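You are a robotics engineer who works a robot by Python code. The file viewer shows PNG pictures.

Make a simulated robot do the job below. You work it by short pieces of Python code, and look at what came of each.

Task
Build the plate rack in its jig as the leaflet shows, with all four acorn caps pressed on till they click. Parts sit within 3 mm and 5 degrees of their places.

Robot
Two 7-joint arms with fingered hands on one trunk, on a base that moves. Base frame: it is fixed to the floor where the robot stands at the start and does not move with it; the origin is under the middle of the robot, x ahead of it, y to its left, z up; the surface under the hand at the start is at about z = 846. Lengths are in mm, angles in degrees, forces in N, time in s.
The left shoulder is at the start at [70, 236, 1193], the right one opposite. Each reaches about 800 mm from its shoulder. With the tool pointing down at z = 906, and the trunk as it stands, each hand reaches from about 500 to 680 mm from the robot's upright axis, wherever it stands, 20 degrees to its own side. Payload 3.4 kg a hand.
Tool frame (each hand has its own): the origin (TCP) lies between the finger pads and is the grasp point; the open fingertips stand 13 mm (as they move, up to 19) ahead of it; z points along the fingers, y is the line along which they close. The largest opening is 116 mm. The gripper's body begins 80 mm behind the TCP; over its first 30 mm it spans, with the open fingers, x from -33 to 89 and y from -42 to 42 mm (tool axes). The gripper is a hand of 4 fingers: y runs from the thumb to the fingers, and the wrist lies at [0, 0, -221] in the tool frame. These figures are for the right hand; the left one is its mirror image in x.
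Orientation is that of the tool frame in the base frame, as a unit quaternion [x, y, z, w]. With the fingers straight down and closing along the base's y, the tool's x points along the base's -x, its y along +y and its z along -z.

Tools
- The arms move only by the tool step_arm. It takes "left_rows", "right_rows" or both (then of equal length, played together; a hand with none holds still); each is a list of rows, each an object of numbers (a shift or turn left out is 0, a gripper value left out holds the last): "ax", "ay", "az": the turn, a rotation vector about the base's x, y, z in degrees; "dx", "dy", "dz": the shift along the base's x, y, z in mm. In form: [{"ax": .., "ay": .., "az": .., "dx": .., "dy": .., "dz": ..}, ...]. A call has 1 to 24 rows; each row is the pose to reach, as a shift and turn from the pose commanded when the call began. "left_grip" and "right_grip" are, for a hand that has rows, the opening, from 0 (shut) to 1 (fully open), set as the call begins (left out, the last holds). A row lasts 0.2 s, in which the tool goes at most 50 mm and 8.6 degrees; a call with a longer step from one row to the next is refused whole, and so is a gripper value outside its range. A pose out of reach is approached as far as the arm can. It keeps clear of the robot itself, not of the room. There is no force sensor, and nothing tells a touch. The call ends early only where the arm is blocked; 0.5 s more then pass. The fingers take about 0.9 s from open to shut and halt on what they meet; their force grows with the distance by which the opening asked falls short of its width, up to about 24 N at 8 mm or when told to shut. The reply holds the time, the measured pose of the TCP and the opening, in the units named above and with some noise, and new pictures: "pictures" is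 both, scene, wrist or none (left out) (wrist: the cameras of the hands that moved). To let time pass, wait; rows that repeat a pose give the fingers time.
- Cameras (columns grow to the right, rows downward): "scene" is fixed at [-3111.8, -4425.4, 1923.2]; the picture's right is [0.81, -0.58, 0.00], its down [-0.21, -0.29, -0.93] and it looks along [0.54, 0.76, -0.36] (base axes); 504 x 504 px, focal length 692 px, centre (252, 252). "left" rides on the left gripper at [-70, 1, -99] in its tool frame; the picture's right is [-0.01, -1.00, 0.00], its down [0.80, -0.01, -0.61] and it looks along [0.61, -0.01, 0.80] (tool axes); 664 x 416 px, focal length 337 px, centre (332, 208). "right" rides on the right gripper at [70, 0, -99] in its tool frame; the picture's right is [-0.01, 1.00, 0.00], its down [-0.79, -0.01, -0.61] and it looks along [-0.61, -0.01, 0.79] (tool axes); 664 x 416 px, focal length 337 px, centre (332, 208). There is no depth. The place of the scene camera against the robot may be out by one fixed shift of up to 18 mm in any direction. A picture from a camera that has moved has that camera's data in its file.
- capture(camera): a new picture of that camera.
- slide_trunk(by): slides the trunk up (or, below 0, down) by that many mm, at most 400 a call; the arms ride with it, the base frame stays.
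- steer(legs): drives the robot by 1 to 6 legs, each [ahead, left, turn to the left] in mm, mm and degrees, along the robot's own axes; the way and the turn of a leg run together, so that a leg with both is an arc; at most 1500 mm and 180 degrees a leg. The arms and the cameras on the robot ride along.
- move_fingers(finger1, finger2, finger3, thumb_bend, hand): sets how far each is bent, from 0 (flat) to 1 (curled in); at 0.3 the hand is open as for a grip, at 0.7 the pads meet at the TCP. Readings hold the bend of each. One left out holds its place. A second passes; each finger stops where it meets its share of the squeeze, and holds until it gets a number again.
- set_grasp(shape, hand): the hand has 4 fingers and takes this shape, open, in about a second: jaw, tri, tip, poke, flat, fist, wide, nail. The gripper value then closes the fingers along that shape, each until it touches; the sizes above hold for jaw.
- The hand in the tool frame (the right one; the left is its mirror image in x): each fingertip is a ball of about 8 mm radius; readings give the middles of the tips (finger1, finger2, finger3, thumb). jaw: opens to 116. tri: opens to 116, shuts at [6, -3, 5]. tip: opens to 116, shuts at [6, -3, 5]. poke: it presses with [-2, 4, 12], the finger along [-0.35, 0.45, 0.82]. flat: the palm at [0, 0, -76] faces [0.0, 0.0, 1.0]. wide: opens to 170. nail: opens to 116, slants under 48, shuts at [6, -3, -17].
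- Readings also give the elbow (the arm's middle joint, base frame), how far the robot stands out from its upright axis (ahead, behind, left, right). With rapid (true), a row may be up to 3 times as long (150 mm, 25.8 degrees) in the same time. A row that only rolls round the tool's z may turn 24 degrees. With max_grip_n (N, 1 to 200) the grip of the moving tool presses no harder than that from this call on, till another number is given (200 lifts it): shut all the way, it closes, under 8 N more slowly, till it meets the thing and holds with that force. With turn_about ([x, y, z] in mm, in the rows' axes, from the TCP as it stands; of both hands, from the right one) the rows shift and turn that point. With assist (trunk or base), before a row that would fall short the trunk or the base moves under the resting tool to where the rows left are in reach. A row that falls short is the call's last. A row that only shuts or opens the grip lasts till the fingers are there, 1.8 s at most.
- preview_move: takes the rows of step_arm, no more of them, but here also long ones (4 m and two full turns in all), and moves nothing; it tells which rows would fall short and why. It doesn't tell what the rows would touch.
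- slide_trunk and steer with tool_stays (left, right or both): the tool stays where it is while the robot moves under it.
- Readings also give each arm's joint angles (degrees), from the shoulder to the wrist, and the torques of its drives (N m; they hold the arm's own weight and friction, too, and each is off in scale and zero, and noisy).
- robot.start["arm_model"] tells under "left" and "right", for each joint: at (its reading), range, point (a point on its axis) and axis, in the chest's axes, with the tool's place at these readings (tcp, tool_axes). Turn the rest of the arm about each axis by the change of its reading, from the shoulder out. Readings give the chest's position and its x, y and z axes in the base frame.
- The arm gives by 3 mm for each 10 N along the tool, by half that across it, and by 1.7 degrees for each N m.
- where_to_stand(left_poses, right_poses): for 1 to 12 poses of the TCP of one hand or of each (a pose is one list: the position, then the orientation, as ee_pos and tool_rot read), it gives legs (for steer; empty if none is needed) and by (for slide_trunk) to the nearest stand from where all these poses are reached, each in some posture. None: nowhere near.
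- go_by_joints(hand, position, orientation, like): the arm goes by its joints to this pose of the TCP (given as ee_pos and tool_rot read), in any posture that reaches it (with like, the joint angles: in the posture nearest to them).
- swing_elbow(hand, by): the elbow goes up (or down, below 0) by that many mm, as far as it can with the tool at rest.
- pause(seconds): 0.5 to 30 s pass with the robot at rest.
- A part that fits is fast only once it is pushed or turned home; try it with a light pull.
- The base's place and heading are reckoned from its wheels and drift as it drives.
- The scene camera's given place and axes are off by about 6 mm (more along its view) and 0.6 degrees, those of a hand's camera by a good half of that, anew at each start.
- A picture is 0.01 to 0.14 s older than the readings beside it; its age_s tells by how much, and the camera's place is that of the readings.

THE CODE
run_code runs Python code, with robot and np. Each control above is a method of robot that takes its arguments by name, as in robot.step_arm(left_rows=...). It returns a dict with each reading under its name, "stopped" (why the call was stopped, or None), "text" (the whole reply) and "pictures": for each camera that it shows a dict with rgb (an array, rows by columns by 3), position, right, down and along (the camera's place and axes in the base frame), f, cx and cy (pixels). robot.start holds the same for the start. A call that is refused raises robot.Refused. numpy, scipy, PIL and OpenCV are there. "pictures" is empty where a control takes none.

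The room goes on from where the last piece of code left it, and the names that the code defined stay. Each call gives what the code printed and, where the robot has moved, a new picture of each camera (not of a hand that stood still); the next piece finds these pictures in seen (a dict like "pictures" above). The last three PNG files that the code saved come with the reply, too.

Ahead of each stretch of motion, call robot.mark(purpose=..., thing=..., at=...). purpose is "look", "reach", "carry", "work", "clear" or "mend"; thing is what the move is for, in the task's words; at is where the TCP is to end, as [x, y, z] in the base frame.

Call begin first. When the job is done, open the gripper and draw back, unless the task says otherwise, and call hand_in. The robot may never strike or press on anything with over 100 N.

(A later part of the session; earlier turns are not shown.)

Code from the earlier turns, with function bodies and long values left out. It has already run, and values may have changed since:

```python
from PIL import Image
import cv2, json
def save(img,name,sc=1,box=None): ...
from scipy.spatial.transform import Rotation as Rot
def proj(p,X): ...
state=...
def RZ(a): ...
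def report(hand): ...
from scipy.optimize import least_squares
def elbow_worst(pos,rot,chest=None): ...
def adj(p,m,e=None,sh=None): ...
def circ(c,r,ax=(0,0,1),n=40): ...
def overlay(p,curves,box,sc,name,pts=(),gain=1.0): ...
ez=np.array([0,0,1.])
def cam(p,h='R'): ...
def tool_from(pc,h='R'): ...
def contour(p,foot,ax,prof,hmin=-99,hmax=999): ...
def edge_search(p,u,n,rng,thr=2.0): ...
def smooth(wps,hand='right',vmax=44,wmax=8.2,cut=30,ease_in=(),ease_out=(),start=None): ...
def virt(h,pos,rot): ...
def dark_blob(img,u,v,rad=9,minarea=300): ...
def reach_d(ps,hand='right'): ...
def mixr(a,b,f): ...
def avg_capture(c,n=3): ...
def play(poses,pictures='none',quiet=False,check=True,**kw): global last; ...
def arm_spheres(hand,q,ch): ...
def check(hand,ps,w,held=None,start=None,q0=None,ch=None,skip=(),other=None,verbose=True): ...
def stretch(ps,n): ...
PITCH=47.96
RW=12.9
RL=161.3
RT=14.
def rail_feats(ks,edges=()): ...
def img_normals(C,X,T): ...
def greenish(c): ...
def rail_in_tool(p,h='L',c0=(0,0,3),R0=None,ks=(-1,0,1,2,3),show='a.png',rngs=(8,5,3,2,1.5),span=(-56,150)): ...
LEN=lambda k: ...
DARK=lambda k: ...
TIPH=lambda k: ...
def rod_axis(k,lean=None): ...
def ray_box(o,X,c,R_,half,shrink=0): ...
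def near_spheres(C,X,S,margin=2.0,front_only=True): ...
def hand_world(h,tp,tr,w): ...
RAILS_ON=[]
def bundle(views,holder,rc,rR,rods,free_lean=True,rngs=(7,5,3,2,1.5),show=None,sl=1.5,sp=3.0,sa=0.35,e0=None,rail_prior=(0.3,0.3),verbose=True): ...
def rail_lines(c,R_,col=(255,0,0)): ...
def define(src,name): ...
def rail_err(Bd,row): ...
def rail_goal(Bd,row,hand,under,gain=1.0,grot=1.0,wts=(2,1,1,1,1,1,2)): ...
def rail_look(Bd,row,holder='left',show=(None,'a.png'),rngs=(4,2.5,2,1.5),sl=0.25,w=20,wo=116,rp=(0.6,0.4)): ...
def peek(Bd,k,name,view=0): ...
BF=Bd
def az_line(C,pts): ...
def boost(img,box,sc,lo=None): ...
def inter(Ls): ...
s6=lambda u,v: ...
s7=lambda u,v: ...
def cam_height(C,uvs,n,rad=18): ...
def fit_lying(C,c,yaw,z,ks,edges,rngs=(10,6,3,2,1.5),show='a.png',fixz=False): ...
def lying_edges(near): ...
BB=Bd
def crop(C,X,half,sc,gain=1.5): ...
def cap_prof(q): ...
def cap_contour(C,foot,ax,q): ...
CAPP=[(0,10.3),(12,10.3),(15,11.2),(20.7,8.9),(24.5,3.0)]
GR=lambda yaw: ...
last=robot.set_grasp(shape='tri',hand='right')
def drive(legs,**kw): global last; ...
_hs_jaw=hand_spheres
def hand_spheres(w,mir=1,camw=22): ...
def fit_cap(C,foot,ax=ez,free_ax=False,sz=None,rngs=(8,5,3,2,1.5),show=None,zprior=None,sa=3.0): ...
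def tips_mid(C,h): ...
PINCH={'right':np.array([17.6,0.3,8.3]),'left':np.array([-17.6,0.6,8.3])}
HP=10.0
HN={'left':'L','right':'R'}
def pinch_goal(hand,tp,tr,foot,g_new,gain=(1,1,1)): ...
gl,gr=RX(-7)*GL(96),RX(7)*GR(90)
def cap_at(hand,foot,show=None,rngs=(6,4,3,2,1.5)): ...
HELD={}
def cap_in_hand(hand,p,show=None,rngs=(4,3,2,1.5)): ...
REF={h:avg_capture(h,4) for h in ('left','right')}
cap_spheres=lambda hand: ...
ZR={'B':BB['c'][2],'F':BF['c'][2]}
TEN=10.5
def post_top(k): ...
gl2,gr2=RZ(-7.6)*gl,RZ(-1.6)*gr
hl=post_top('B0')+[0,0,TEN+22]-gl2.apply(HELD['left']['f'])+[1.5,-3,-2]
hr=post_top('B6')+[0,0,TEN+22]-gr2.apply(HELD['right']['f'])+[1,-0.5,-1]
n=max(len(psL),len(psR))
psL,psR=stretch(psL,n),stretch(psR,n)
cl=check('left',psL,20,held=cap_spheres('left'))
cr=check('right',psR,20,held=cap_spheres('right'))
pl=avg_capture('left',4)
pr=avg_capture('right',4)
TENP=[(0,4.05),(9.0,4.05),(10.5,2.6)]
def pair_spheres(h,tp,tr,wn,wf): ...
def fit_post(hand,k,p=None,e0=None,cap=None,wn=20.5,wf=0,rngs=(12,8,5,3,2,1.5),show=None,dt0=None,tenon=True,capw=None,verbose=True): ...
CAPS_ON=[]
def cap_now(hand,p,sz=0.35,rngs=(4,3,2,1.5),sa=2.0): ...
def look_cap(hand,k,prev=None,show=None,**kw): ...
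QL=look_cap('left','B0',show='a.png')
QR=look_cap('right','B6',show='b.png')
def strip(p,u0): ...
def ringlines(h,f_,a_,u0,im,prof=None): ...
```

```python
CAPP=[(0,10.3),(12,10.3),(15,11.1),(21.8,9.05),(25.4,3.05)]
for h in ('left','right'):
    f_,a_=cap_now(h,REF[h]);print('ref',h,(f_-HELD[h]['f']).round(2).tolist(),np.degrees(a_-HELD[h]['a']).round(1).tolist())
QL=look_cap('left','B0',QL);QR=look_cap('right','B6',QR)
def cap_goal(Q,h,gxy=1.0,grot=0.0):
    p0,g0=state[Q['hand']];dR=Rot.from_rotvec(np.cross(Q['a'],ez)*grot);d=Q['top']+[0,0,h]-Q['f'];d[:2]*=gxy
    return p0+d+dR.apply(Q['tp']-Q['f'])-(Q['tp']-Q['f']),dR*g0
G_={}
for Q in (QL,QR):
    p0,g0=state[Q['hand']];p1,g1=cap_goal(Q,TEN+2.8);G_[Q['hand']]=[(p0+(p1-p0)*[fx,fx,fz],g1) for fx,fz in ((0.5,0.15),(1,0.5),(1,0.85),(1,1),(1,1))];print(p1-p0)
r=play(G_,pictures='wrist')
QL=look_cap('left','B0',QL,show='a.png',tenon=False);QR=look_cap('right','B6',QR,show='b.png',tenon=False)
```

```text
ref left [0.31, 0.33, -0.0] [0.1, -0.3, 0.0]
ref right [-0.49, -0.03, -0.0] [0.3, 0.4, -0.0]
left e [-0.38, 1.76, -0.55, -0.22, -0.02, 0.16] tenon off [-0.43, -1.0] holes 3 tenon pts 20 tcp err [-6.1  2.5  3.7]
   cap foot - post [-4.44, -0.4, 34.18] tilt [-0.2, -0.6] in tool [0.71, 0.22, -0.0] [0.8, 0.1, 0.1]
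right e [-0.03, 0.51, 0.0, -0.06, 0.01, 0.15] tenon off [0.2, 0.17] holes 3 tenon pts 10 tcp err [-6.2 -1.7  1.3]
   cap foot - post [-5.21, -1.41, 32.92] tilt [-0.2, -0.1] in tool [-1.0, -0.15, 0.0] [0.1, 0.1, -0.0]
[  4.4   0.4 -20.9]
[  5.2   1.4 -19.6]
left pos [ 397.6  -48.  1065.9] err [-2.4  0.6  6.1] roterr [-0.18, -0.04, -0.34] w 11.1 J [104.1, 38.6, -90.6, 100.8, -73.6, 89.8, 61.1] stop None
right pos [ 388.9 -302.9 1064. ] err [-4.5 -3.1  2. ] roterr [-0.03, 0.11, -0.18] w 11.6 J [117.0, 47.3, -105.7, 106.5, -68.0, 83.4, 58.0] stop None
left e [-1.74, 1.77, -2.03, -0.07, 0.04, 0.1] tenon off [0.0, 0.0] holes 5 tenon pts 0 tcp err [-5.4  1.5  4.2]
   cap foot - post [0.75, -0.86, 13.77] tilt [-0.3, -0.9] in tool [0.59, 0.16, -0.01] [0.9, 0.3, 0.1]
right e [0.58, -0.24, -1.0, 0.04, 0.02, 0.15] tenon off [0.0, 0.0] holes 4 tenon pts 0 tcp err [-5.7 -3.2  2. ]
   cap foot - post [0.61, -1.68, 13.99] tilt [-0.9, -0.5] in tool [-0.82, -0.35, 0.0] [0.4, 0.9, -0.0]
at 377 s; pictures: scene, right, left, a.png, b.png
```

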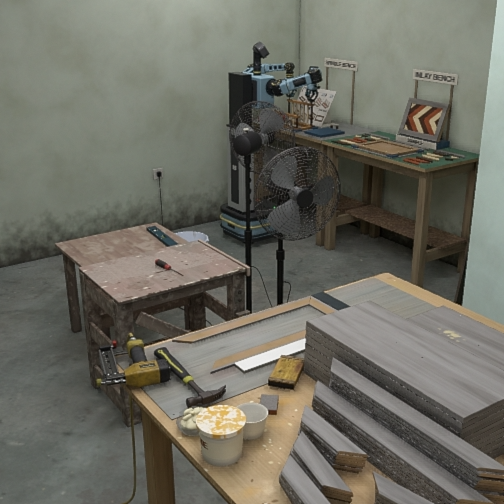

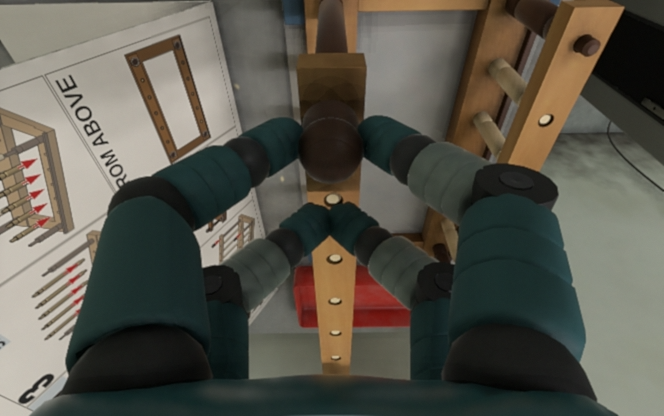

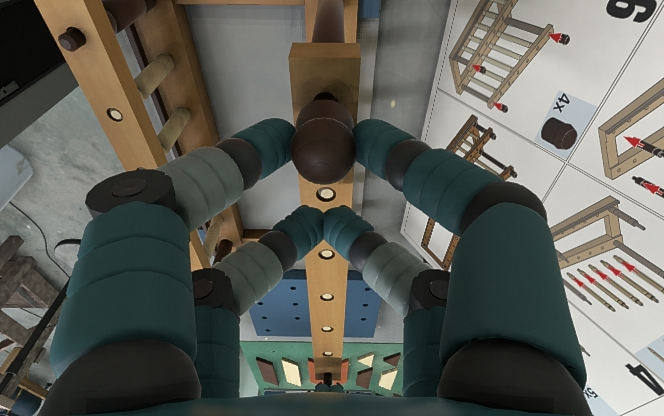

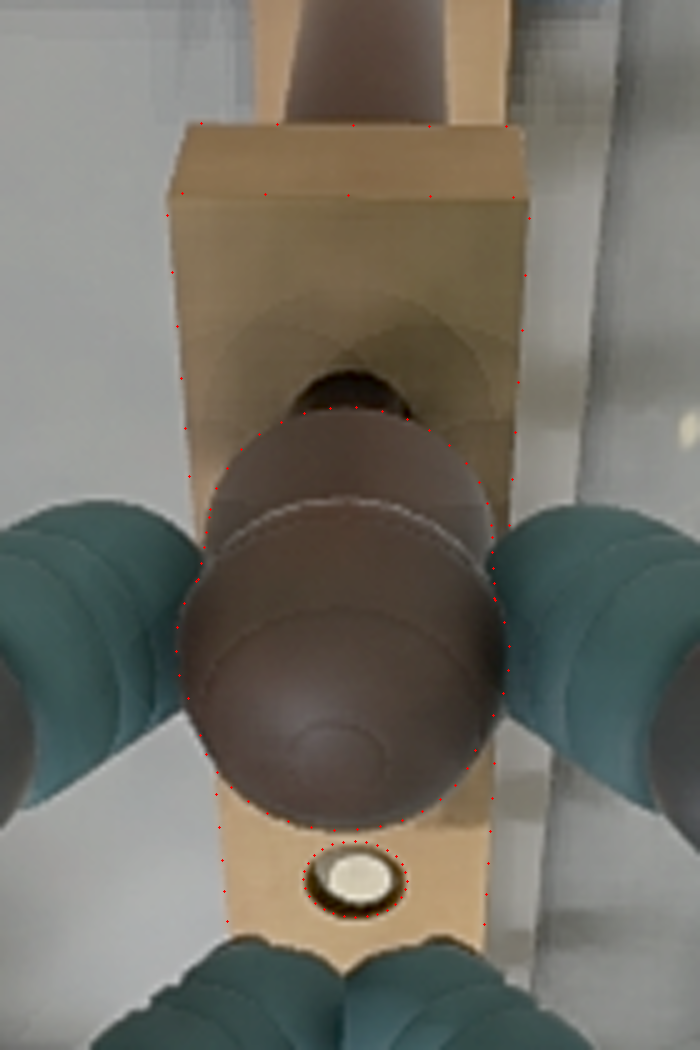

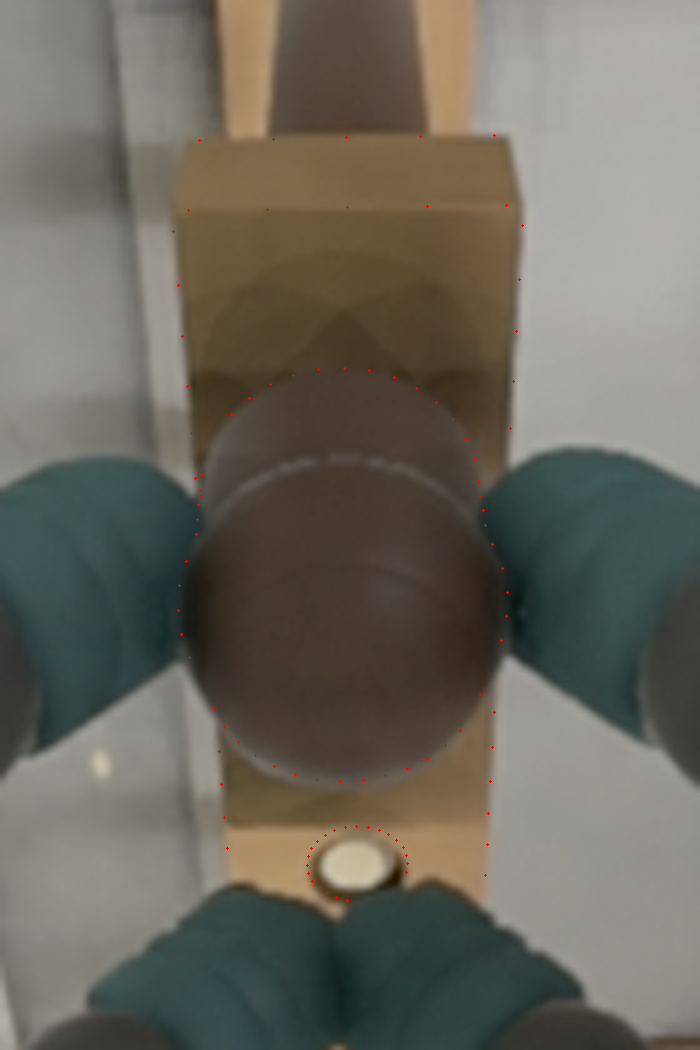

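```python
import inspect
QL=look_cap('left','B0',QL,show='l.png',tenon=False)
QR=look_cap('right','B6',QR,show='r.png',tenon=False)
Image.fromarray(np.vstack([QL['p']['rgb'],QR['p']['rgb']])).save('both.png')
print(last['left_joint torques'],last['right_joint torques'])
print(last['left_fingertips'],last['right_fingertips'])
```

```text
left e [-1.74, 1.78, -2.0, -0.07, 0.04, 0.11] tenon off [0.0, 0.0] holes 5 tenon pts 0 tcp err [-5.4  1.5  4.2]
   cap foot - post [0.74, -0.85, 13.79] tilt [-0.3, -0.9] in tool [0.59, 0.16, -0.01] [0.9, 0.3, 0.1]
right e [0.59, -0.27, -1.2, 0.08, 0.01, 0.16] tenon off [0.0, 0.0] holes 4 tenon pts 0 tcp err [-5.7 -3.2  1.9]
   cap foot - post [0.62, -1.62, 13.83] tilt [-0.9, -0.5] in tool [-0.84, -0.36, 0.0] [0.4, 0.8, -0.0]
[12.09, -1.42, 6.16, -1.29, -0.13, 0.23, -0.04] [14.74, -0.71, 7.06, -0.56, 0.05, -0.03, 0.07]
[[-19.2, 17.3, 4.2], [19.5, 6.8, 3.1], [19.3, -4.7, 3.6], [-19.1, -14.7, 4.1]] [[18.4, 16.8, 4.4], [-19.5, 5.0, 3.6], [-18.8, -6.3, 3.9], [17.8, -16.2, 3.4]]
at 377 s; pictures: l.png, r.png, both.png
```

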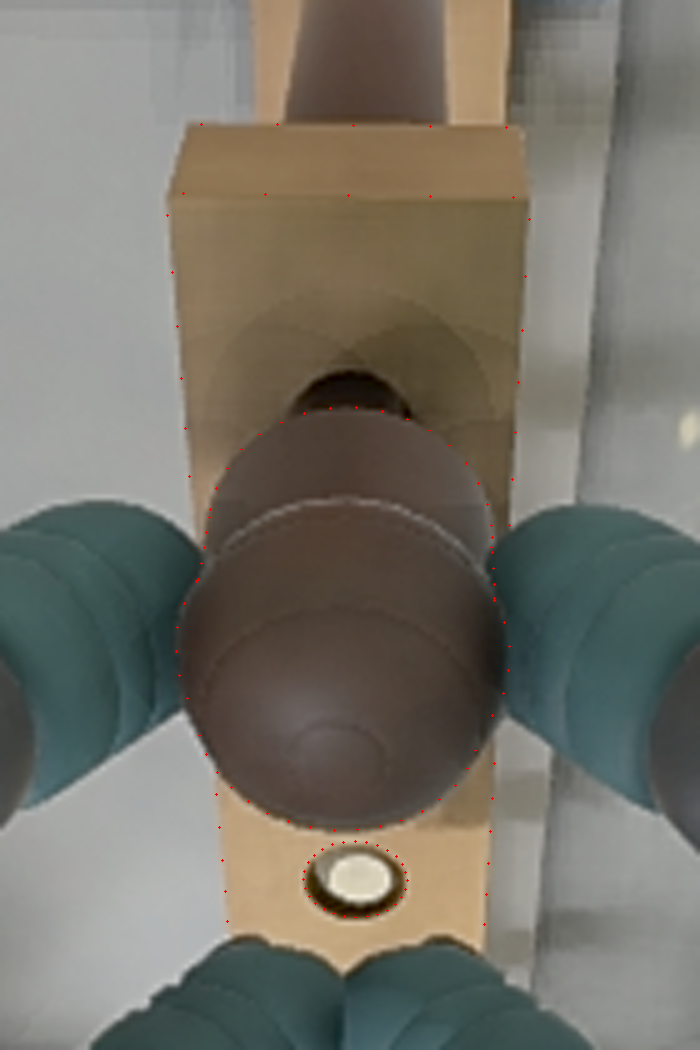

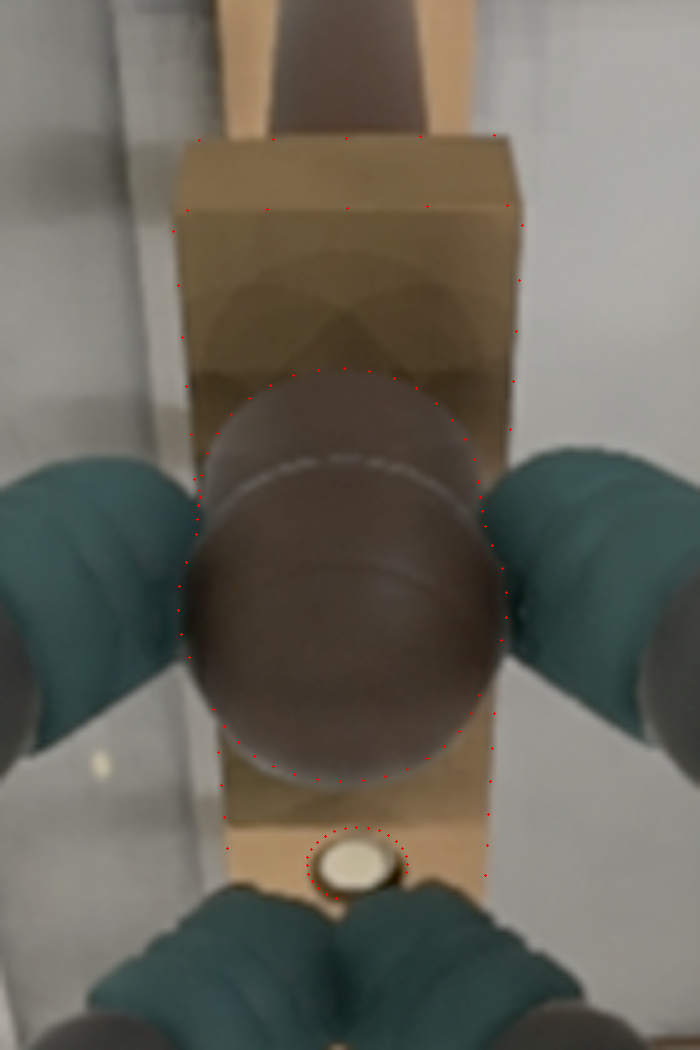

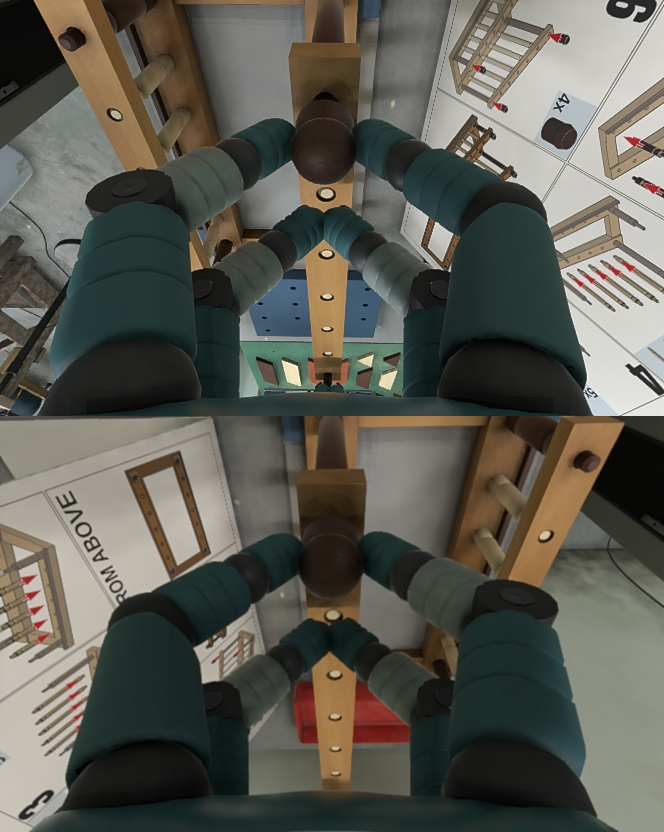

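```python
gl_=cap_goal(QL,11.6);gr_=cap_goal(QR,11.6);gr_=(gr_[0]+[0,0.2,0],gr_[1])
robot.mark(purpose='carry',thing='acorn caps onto the back posts',at=gr_[0].tolist())
def lin(h,g,n):
    p0,g0=state[h];return [(p0+(g[0]-p0)*t,mixr(g0,g[1],t)) for t in np.linspace(0,1,n+1)[1:]]
play({'left':lin('left',gl_,2),'right':lin('right',gr_,2)},quiet=True)
QL=look_cap('left','B0',QL,show='l.png',tenon=False)
QR=look_cap('right','B6',QR,show='r.png',tenon=False)
print(last['left_joint torques'],last['right_joint torques'])
```

```text
left e [-1.46, 1.56, -1.59, -0.25, -0.0, 0.16] tenon off [0.0, 0.0] holes 5 tenon pts 0 tcp err [-6.2  2.1  4. ]
   cap foot - post [-1.46, 0.65, 11.32] tilt [-1.7, -0.2] in tool [0.52, 0.86, -0.0] [0.5, 1.6, 0.1]
right e [0.37, -0.43, 0.3, 0.04, -0.01, 0.2] tenon off [0.0, 0.0] holes 5 tenon pts 0 tcp err [-5.9 -2.9  2.1]
   cap foot - post [-0.34, 0.49, 11.86] tilt [-0.6, 0.3] in tool [-0.82, -0.18, -0.0] [-0.3, 0.5, 0.0]
[11.7, -0.56, 6.13, -1.69, -0.11, 0.27, -0.09] [14.36, -1.72, 7.0, -0.61, 0.07, -0.03, 0.05]
at 378 s; pictures: scene, l.png, r.png
```

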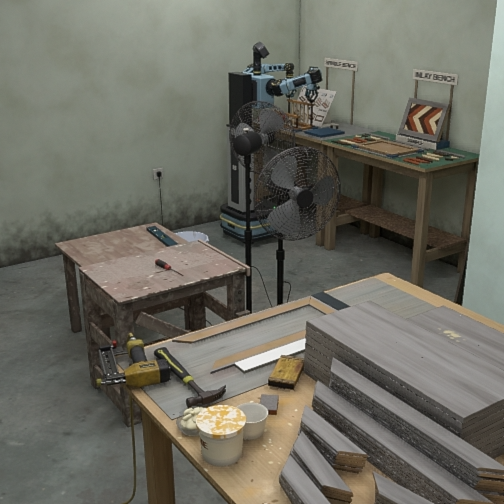

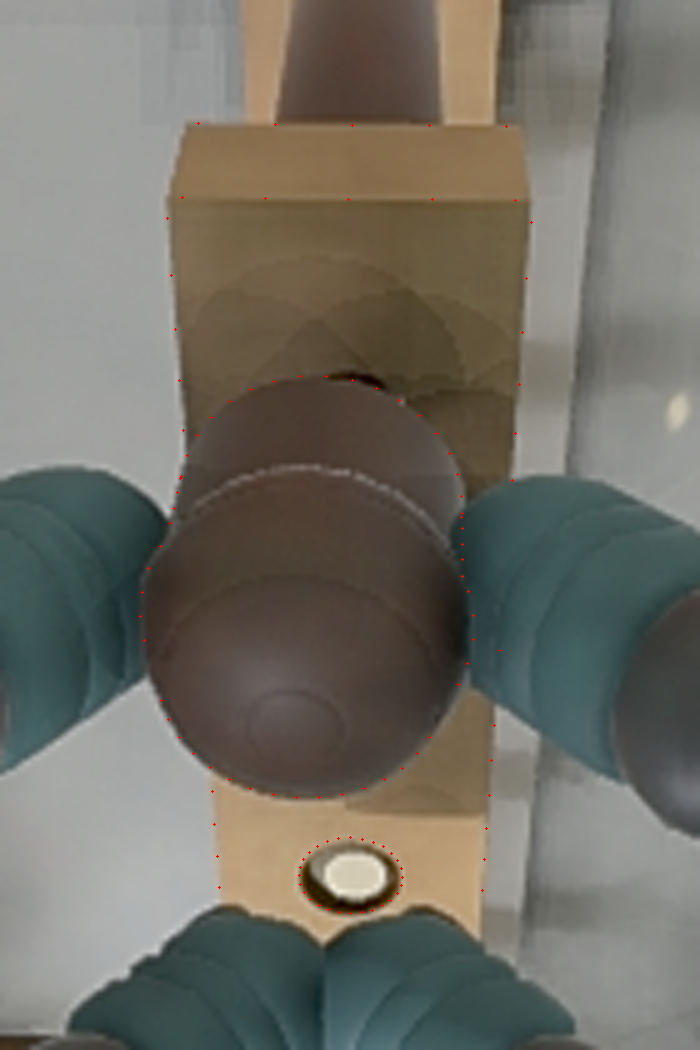

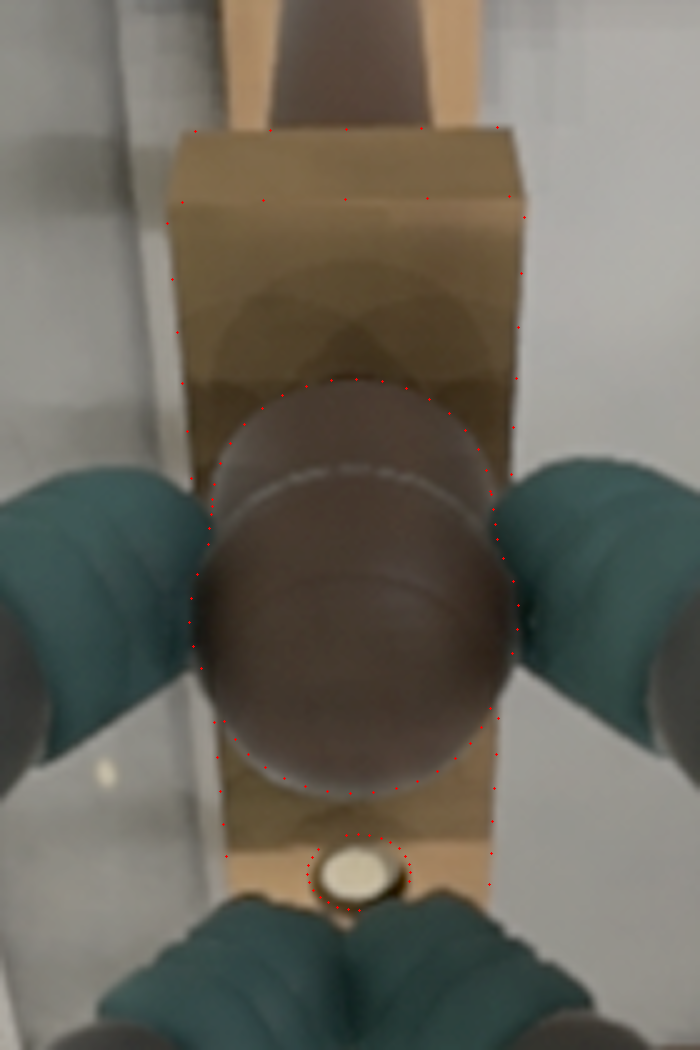

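```python
gl1=cap_goal(QL,11.0,0.75);gr1=cap_goal(QR,11.0,0.6)
robot.mark(purpose='carry',thing='acorn caps onto the back posts',at=(gr1[0]-[0,0,3]).tolist())
mk=lambda g:[g,(g[0]-[0,0,1.5],g[1]),(g[0]-[0,0,3],g[1])]
play({'left':mk(gl1),'right':mk(gr1)},quiet=True)
QL=look_cap('left','B0',QL,show='l.png',tenon=False)
QR=look_cap('right','B6',QR,show='r.png',tenon=False)
print(last['left_joint torques'],last['right_joint torques'])
```

```text
left e [-2.21, 0.58, -1.71, -0.46, -0.0, 0.16] tenon off [0.0, 0.0] holes 4 tenon pts 0 tcp err [-6.1  1.4  2.5]
   cap foot - post [0.06, -0.7, 6.51] tilt [-2.4, 0.2] in tool [0.59, 0.45, -0.0] [0.1, 2.4, 0.1]
right e [-0.4, -1.28, -0.48, 0.07, -0.0, 0.13] tenon off [0.0, 0.0] holes 4 tenon pts 0 tcp err [-5.9 -2.1  1.3]
   cap foot - post [0.01, 0.77, 7.14] tilt [-0.6, -0.4] in tool [-0.61, -0.37, -0.0] [0.3, 0.5, -0.0]
[11.62, -1.49, 6.06, -1.65, -0.15, 0.23, -0.09] [14.43, -1.32, 7.06, -0.5, 0.06, -0.04, 0.05]
at 379 s; pictures: scene, right, left, l.png, r.png
```

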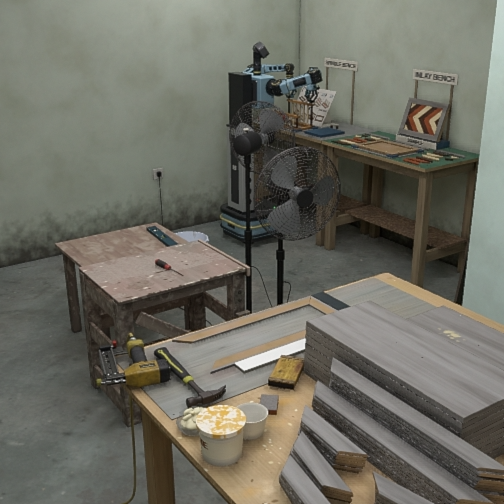

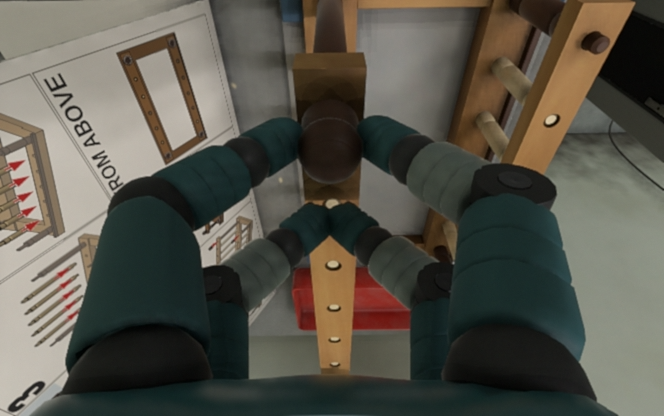

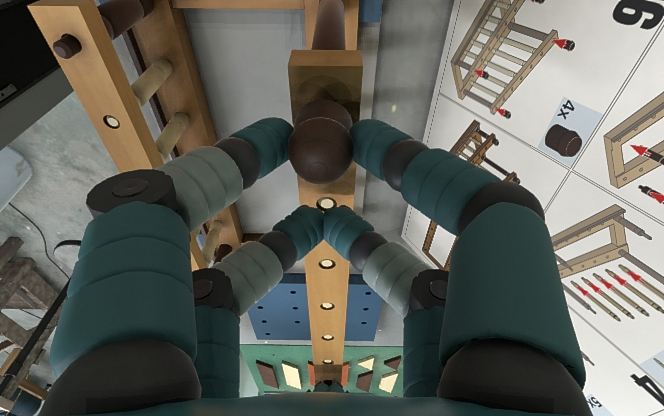

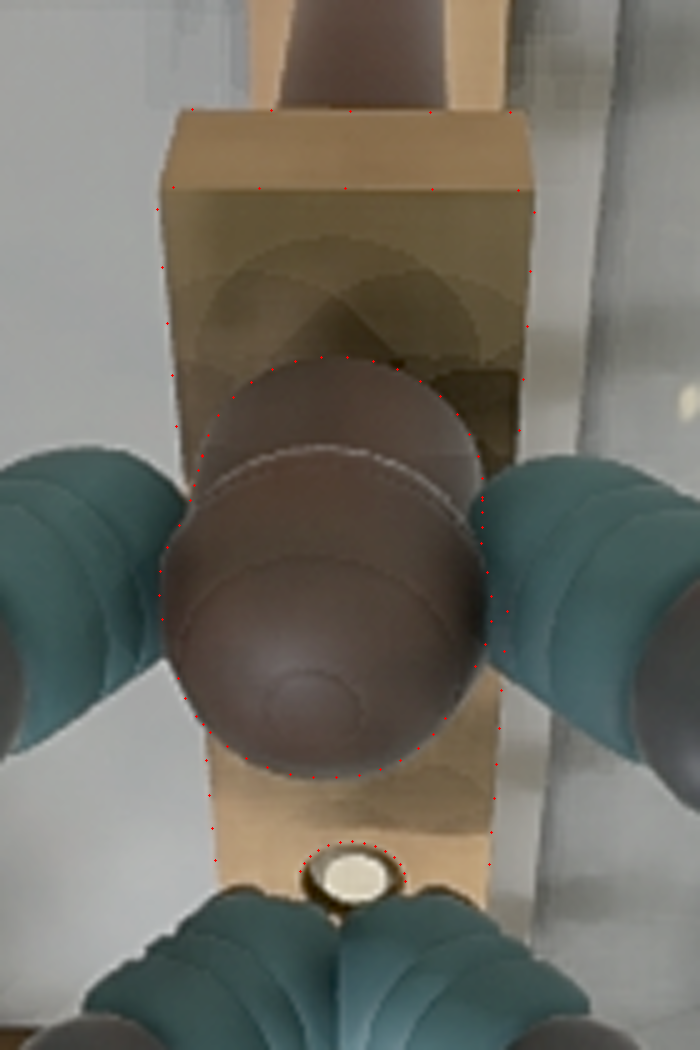

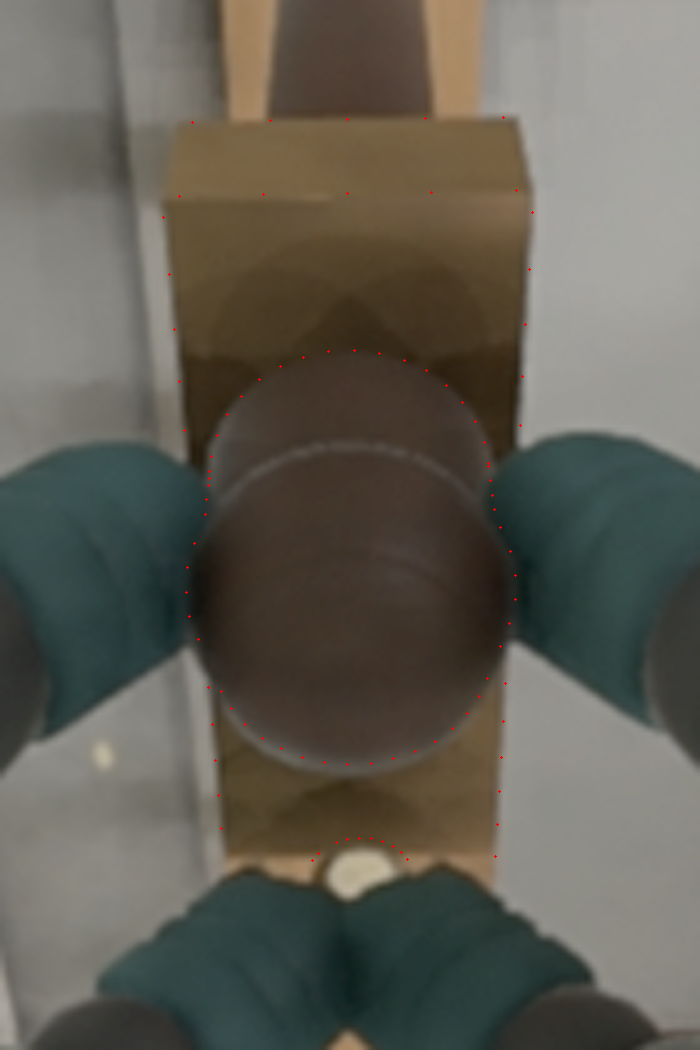

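```python
TL0=np.array(last['left_joint torques']);TR0=np.array(last['right_joint torques'])
gl1=cap_goal(QL,0.0,0.3);gr1=cap_goal(QR,0.0,0.3)
robot.mark(purpose='work',thing='press the acorn caps on the back posts',at=gr1[0].tolist())
play({'left':[state['left']]+lin('left',gl1,4),'right':[state['right']]+lin('right',gr1,4)},quiet=True,max_grip_n=20,left_grip=0,right_grip=0)
QL=look_cap('left','B0',QL,show='l.png',tenon=False)
QR=look_cap('right','B6',QR,show='r.png',tenon=False)
print(np.array(last['left_joint torques'])-TL0,np.array(last['right_joint torques'])-TR0)
print(last['left_fingertips'],last['right_fingertips']);report('left');report('right')
```

```text
left e [-1.79, 1.33, -1.82, -0.35, 0.0, 0.1] tenon off [0.0, 0.0] holes 4 tenon pts 0 tcp err [-6.1  1.9  3.6]
   cap foot - post [-0.3, -0.24, 1.17] tilt [-1.2, 0.0] in tool [0.92, 0.84, -0.0] [0.3, 1.0, 0.1]
right e [1.21, -0.76, 0.71, 0.07, 0.02, 0.28] tenon off [0.0, 0.0] holes 4 tenon pts 0 tcp err [-6.1 -1.9  2.1]
   cap foot - post [-0.02, 1.27, 0.94] tilt [-0.4, 0.3] in tool [-1.15, -0.43, -0.0] [-0.4, 0.3, 0.0]
[ 0.1  0.8 -0.1  0.2  0.   0.1  0. ] [-1.2  0.5 -1.3  0.4 -0.   0.1  0. ]
[[-19.5, 16.9, 5.4], [18.9, 5.7, 4.2], [18.9, -4.5, 3.7], [-18.8, -12.2, 2.8]] [[19.5, 14.7, 3.8], [-19.5, 5.0, 3.6], [-18.6, -5.1, 3.9], [17.4, -14.7, 4.0]]
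left pos [ 395.6  -45.8 1053. ] err [-4.8  2.3  5.2] roterr [-0.27, -0.11, -0.26] w 10.6 J [102.9, 39.2, -91.3, 101.8, -74.9, 88.5, 61.2] stop None
right pos [ 387.6 -300.1 1051. ] err [-5.4 -1.6  2.2] roterr [-0.19, -0.06, -0.03] w 12.0 J [115.7, 47.2, -106.3, 107.5, -69.4, 81.8, 58.7] stop None
at 380 s; pictures: scene, right, left, l.png, r.png
```

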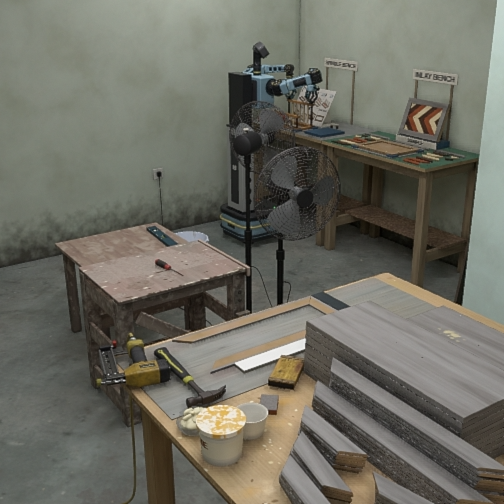

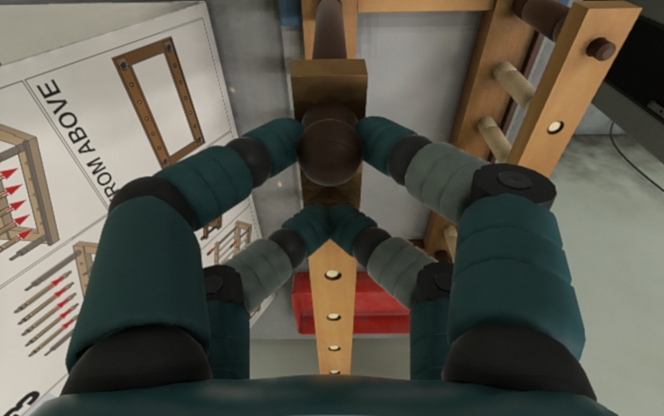

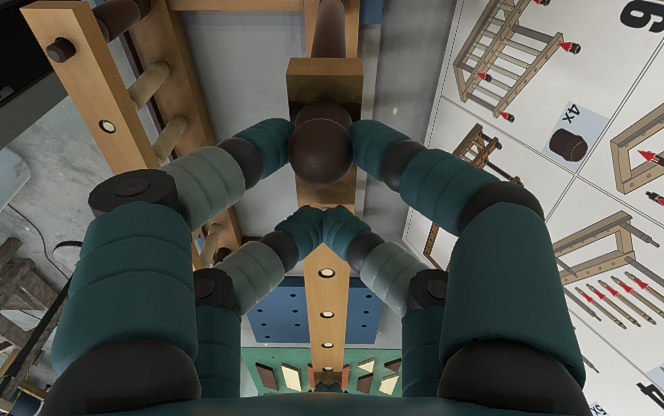

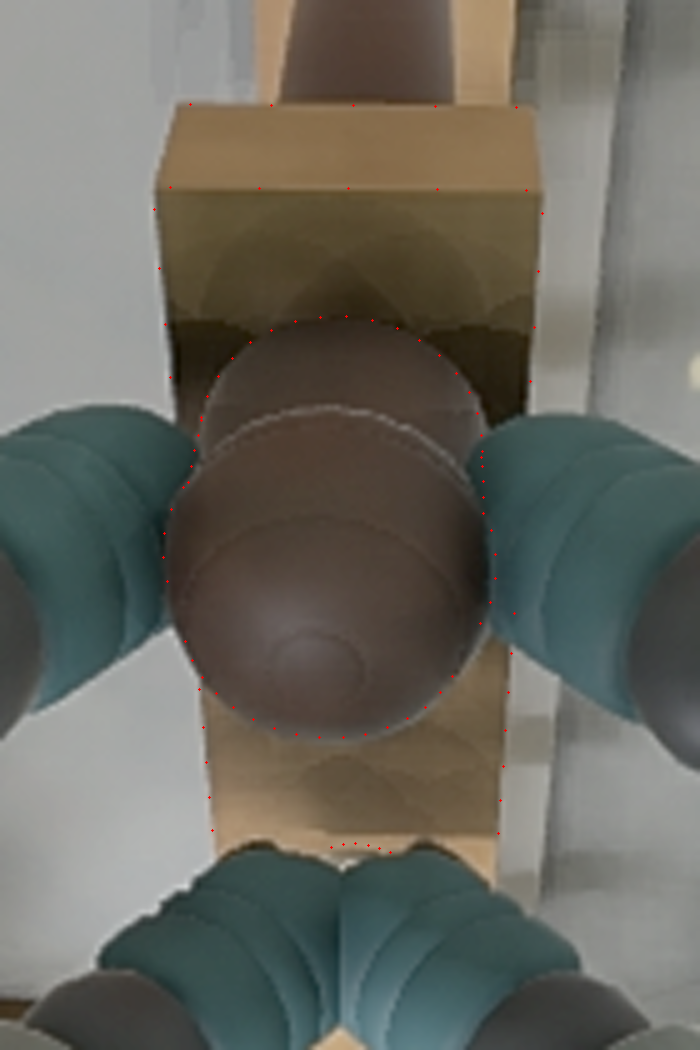

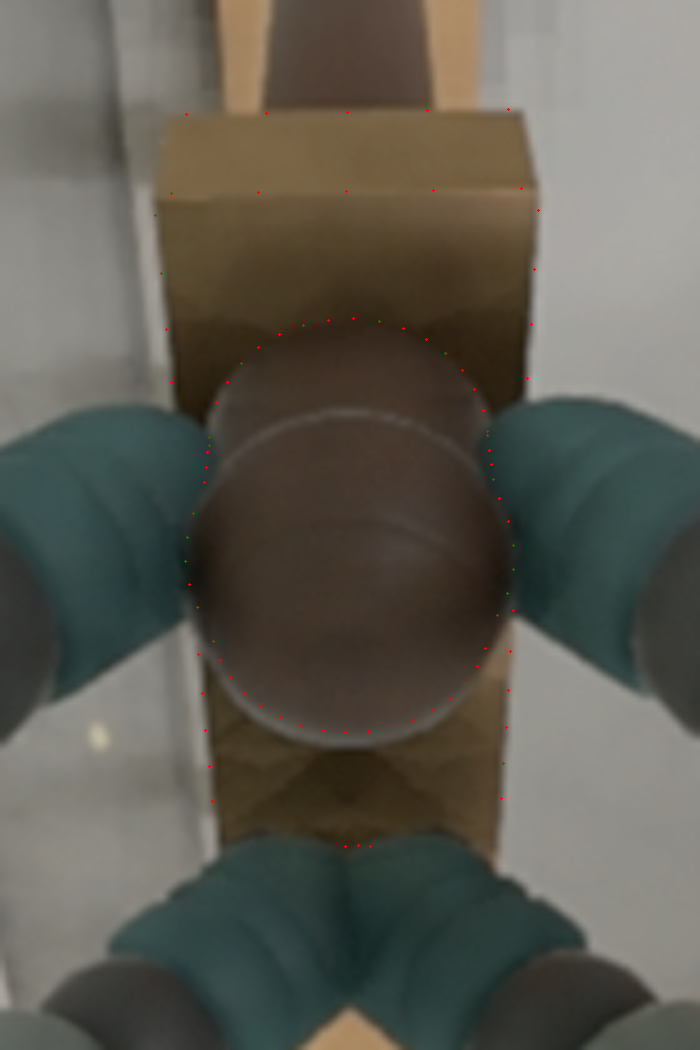

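```python
def jac(hand,q,ch_axes=None):
    M=robot.start['arm_model'][hand];J=M['joints'] if 'joints' in M else M
    return J
print({k:(v if k!='joints' else '...') for k,v in robot.start['arm_model']['right'].items()} if isinstance(robot.start['arm_model']['right'],dict) else robot.start['arm_model']['right'])
def cap_h(Q):
    o=np.array(Q['C']['position']);m=Q['f']+Q['a']*10;d=m-o;t=((Q['top']-o)[:2]@d[:2])/(d[:2]@d[:2]);return (o+t*d)[2]-10-Q['top'][2]
print(cap_h(QL),cap_h(QR))
dn=lambda h,d,n:lin(h,(state[h][0]-[0,0,d],state[h][1]),n)
robot.mark(purpose='work',thing='press the acorn caps on the back posts',at=(state['right'][0]-[0,0,5]).tolist())
play({'left':dn('left',5.5,4),'right':dn('right',5,4)},quiet=True)
QL=look_cap('left','B0',QL,show='l.png',tenon=False)
QR=look_cap('right','B6',QR,show='r.png',tenon=False)
print(cap_h(QL),cap_h(QR))
print(np.array(last['left_joint torques'])-TL0,np.array(last['right_joint torques'])-TR0)
print(last['left_fingertips'],last['right_fingertips']);report('left');report('right')
```

```text
{'at': [25.25, 121.23, -11.46, 130.93, -58.02, 83.83, 119.04], 'range': [[-66.0, 170.0], [-23.0, 147.0], [-147.0, 147.0], [2.0, 144.0], [-164.0, 164.0], [-115.0, 115.0], [-172.0, 172.0]], 'point': [[67.5, -167.3, 0.5], [67.5, -234.2, 0.6], [49.3, -304.3, 39.2], [34.3, -470.8, 136.8], [131.9, -444.4, 141.6], [311.4, -344.9, 119.6], [311.5, -345.0, 64.6]], 'axis': [[0.0, -1.0, 0.0016], [-0.9036, -0.0007, -0.4285], [-0.2222, -0.8543, 0.4699], [-0.1795, 0.5095, 0.8415], [0.8696, 0.4822, -0.1065], [-0.4853, 0.8743, -0.0036], [0.0026, -0.0026, -1.0]], 'slides': [False, False, False, False, False, False, False], 'tcp': [311.9, -345.4, -101.8], 'tool_axes': [[-1.0, 0.0001, -0.0026], [0.0001, 1.0, -0.0026], [0.0026, -0.0026, -1.0]]}
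1.5959221063360474 2.9801113615524173
left e [-0.97, 1.52, -1.71, -0.31, 0.02, 0.07] tenon off [0.0, 0.0] holes 4 tenon pts 0 tcp err [-6.2  1.8  7. ]
   cap foot - post [-0.56, -0.84, -0.85] tilt [-0.5, -0.2] in tool [1.46, 1.02, -0.0] [0.3, 0.3, 0.0]
right e [0.46, -0.23, -0.27, 0.13, 0.03, 0.22] tenon off [0.0, 0.0] holes 3 tenon pts 0 tcp err [-6.3 -1.7  5.6]
   cap foot - post [0.09, 1.98, -0.47] tilt [-0.6, 0.9] in tool [-1.69, -0.75, -0.01] [-0.8, 0.3, 0.1]
0.5410524556673408 2.7913978999056326
[-3.  -0.1 -2.6  0.7 -0.1  0.1 -0. ] [-5.5 -0.9 -3.7  0.7  0.   0.   0. ]
[[-18.7, 16.0, 3.8], [18.9, 5.7, 4.2], [18.9, -4.5, 3.7], [-18.8, -12.2, 2.8]] [[18.8, 15.2, 2.9], [-19.5, 5.0, 3.6], [-18.6, -5.1, 3.9], [17.4, -14.7, 4.0]]
left pos [ 395.9  -46.9 1051.2] err [-4.5  1.2  8.9] roterr [-0.11, -0.28, -0.33] w 10.9 J [102.6, 39.1, -91.5, 101.6, -75.3, 88.3, 61.1] stop None
right pos [ 387.8 -298.4 1048.9] err [-5.2  0.1  5.1] roterr [-0.36, -0.22, -0.04] w 11.7 J [115.4, 46.9, -106.4, 107.3, -69.7, 81.6, 58.8] stop None
at 382 s; pictures: scene, l.png, r.png
```

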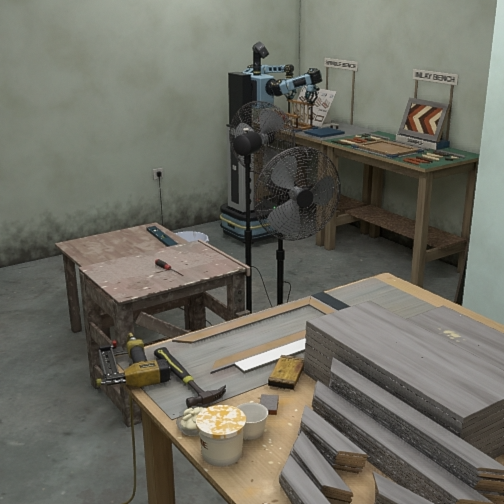

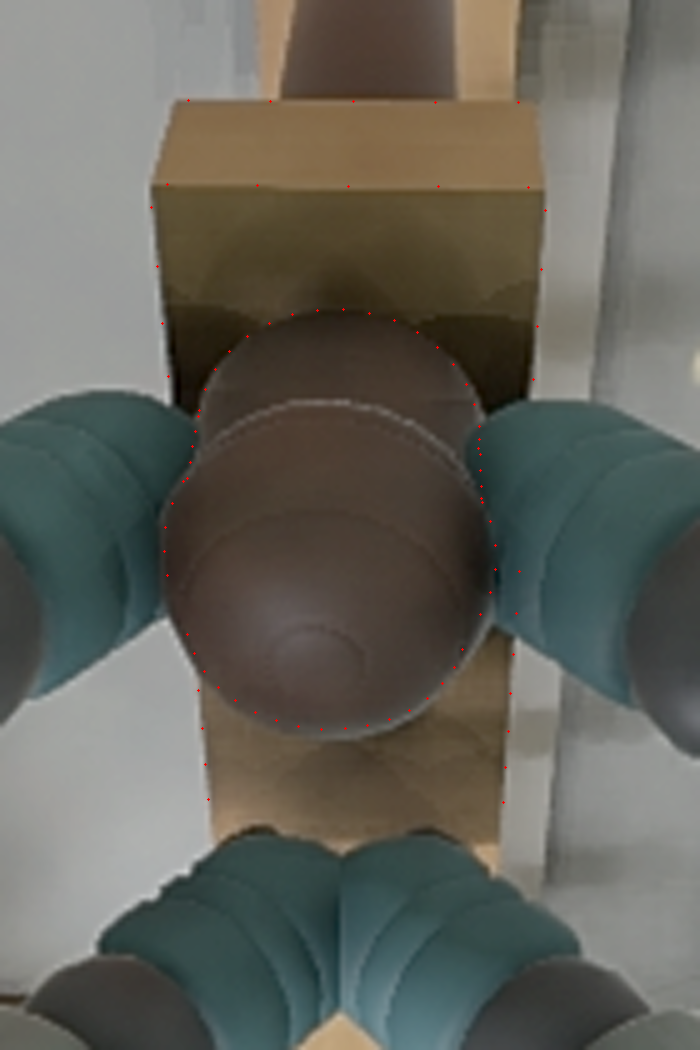

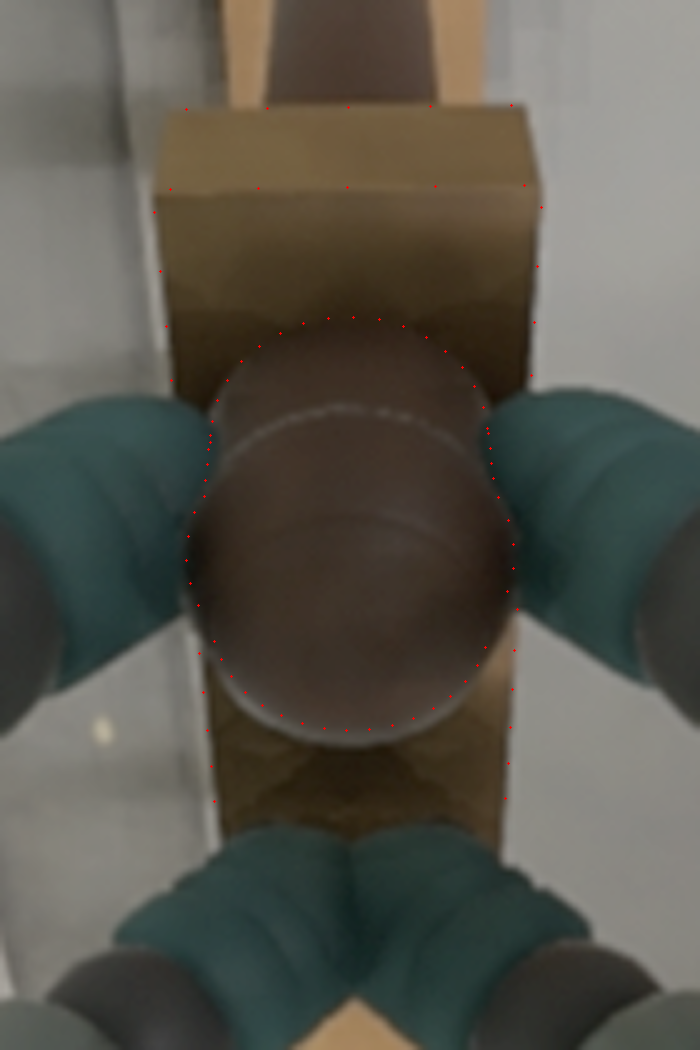

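```python
def jacob(hand,r=None):
    r=r or last;M=robot.start['arm_model'][hand];q=np.array(r[hand+'_joint angles'])-np.array(M['at'])
    P=np.array(M['point'],float);A=np.array(M['axis'],float);t=np.array(M['tcp'],float)
    for i in range(7):
        Ri=Rot.from_rotvec(A[i]/np.linalg.norm(A[i])*np.radians(q[i]));P[i+1:]=P[i]+Ri.apply(P[i+1:]-P[i]) if i<6 else P[i+1:];A[i+1:]=Ri.apply(A[i+1:]) if i<6 else A[i+1:];t=P[i]+Ri.apply(t-P[i])
    return np.cross(A,t-P)/1000,A
def force(hand,T0,r=None):
    r=r or last;J,A=jacob(hand,r);dT=np.array(r[hand+'_joint torques'])-T0;w=np.array([1,1,1.2,1.5,4,4,4])
    return np.linalg.lstsq(J*w[:,None],-dT*w,rcond=None)[0]
print(jacob('left')[0].round(2),jacob('right')[0].round(2))
print(force('left',TL0),force('right',TR0))
```

```text
[[ 0.1  0.   0.4]
 [ 0.1  0.3  0. ]
 [ 0.1 -0.2  0.3]
 [-0.3 -0.1 -0.1]
 [-0.2 -0.1  0. ]
 [-0.1  0.2 -0. ]
 [-0.   0.  -0. ]] [[ 0.1  0.   0.4]
 [ 0.1 -0.3  0. ]
 [ 0.1  0.2  0.3]
 [-0.3  0.1 -0.1]
 [-0.2  0.1  0. ]
 [-0.1 -0.2 -0. ]
 [-0.   0.   0. ]]
[0.1 0.4 7.8] [-0.4 -1.3 12.9]
at 382 s; pictures: none, as the robot has not moved
```

```python
robot.mark(purpose='work',thing='press the acorn caps on the back posts',at=(state['right'][0]-[0,0,4]).tolist())
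play({'left':dn('left',5,3),'right':dn('right',4,3)},quiet=True,max_grip_n=200,left_grip=0,right_grip=0,pictures='wrist')
print(force('left',TL0),force('right',TR0));report('left');report('right')
def look1(hand,k,prev,p,show=None):
    cap=cap_now(hand,p,sz=3.0,rngs=(6,4,3,2,1.5))
    M=fit_post(hand,k,p,e0=prev['e'],dt0=prev['dt'],cap=cap,show=show,rngs=(6,4,3,2,1.5),tenon=False);M['dt']=prev['dt'];M['top']=prev['top']
    M['f']=M['tp']+M['tr'].apply(cap[0]);M['a']=M['tr'].apply(cap[1]);M['cap']=cap
    print('   cap foot - post',(M['f']-M['top']).round(2).tolist(),'tilt',np.degrees(M['a'][:2]).round(1).tolist(),'in tool',(cap[0]-HELD[hand]['f']).round(2).tolist(),'h',round(cap_h(M),2));return M
QL1=look1('left','B0',QL,last['pictures']['left'],'l.png');QR1=look1('right','B6',QR,last['pictures']['right'],'r.png')
print(last['left_fingertips'],last['right_fingertips'])
```

```text
[ 0.1  0.6 13.2] [-0.7 -1.4 19.8]
left pos [ 393.5  -45.1 1047.7] err [-6.9  3.  10.4] roterr [-0.03, -0.36, -0.33] w 11.5 J [102.3, 39.1, -91.7, 101.9, -75.6, 88.1, 61.2] stop None
right pos [ 386.1 -299.4 1045.7] err [-6.9 -0.9  5.9] roterr [-0.28, -0.3, -0.04] w 12.3 J [115.1, 46.8, -106.6, 107.3, -70.1, 81.4, 58.8] stop None
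left e [1.74, 0.42, -2.36, -0.33, 0.02, -0.21] tenon off [0.0, 0.0] holes 4 tenon pts 0 tcp err [-5.9  1.2  8.6]
   cap foot - post [-0.54, -1.99, -3.55] tilt [-0.4, -0.9] in tool [2.15, 1.38, -0.64] h -0.34
right e [1.38, -2.56, -0.54, 0.09, 0.01, -0.08] tenon off [0.0, 0.0] holes 3 tenon pts 0 tcp err [-6.4 -1.8  7.8]
   cap foot - post [-0.47, 2.08, -1.63] tilt [-0.2, 1.5] in tool [-2.0, -0.32, -0.61] h 1.89
[[-18.7, 16.0, 3.8], [18.9, 5.7, 4.2], [18.9, -4.5, 3.7], [-19.4, -11.8, 1.8]] [[18.8, 15.2, 2.9], [-19.1, 4.6, 4.9], [-18.6, -5.1, 3.9], [17.7, -13.5, 3.2]]
at 383 s; pictures: scene, l.png, r.png
```

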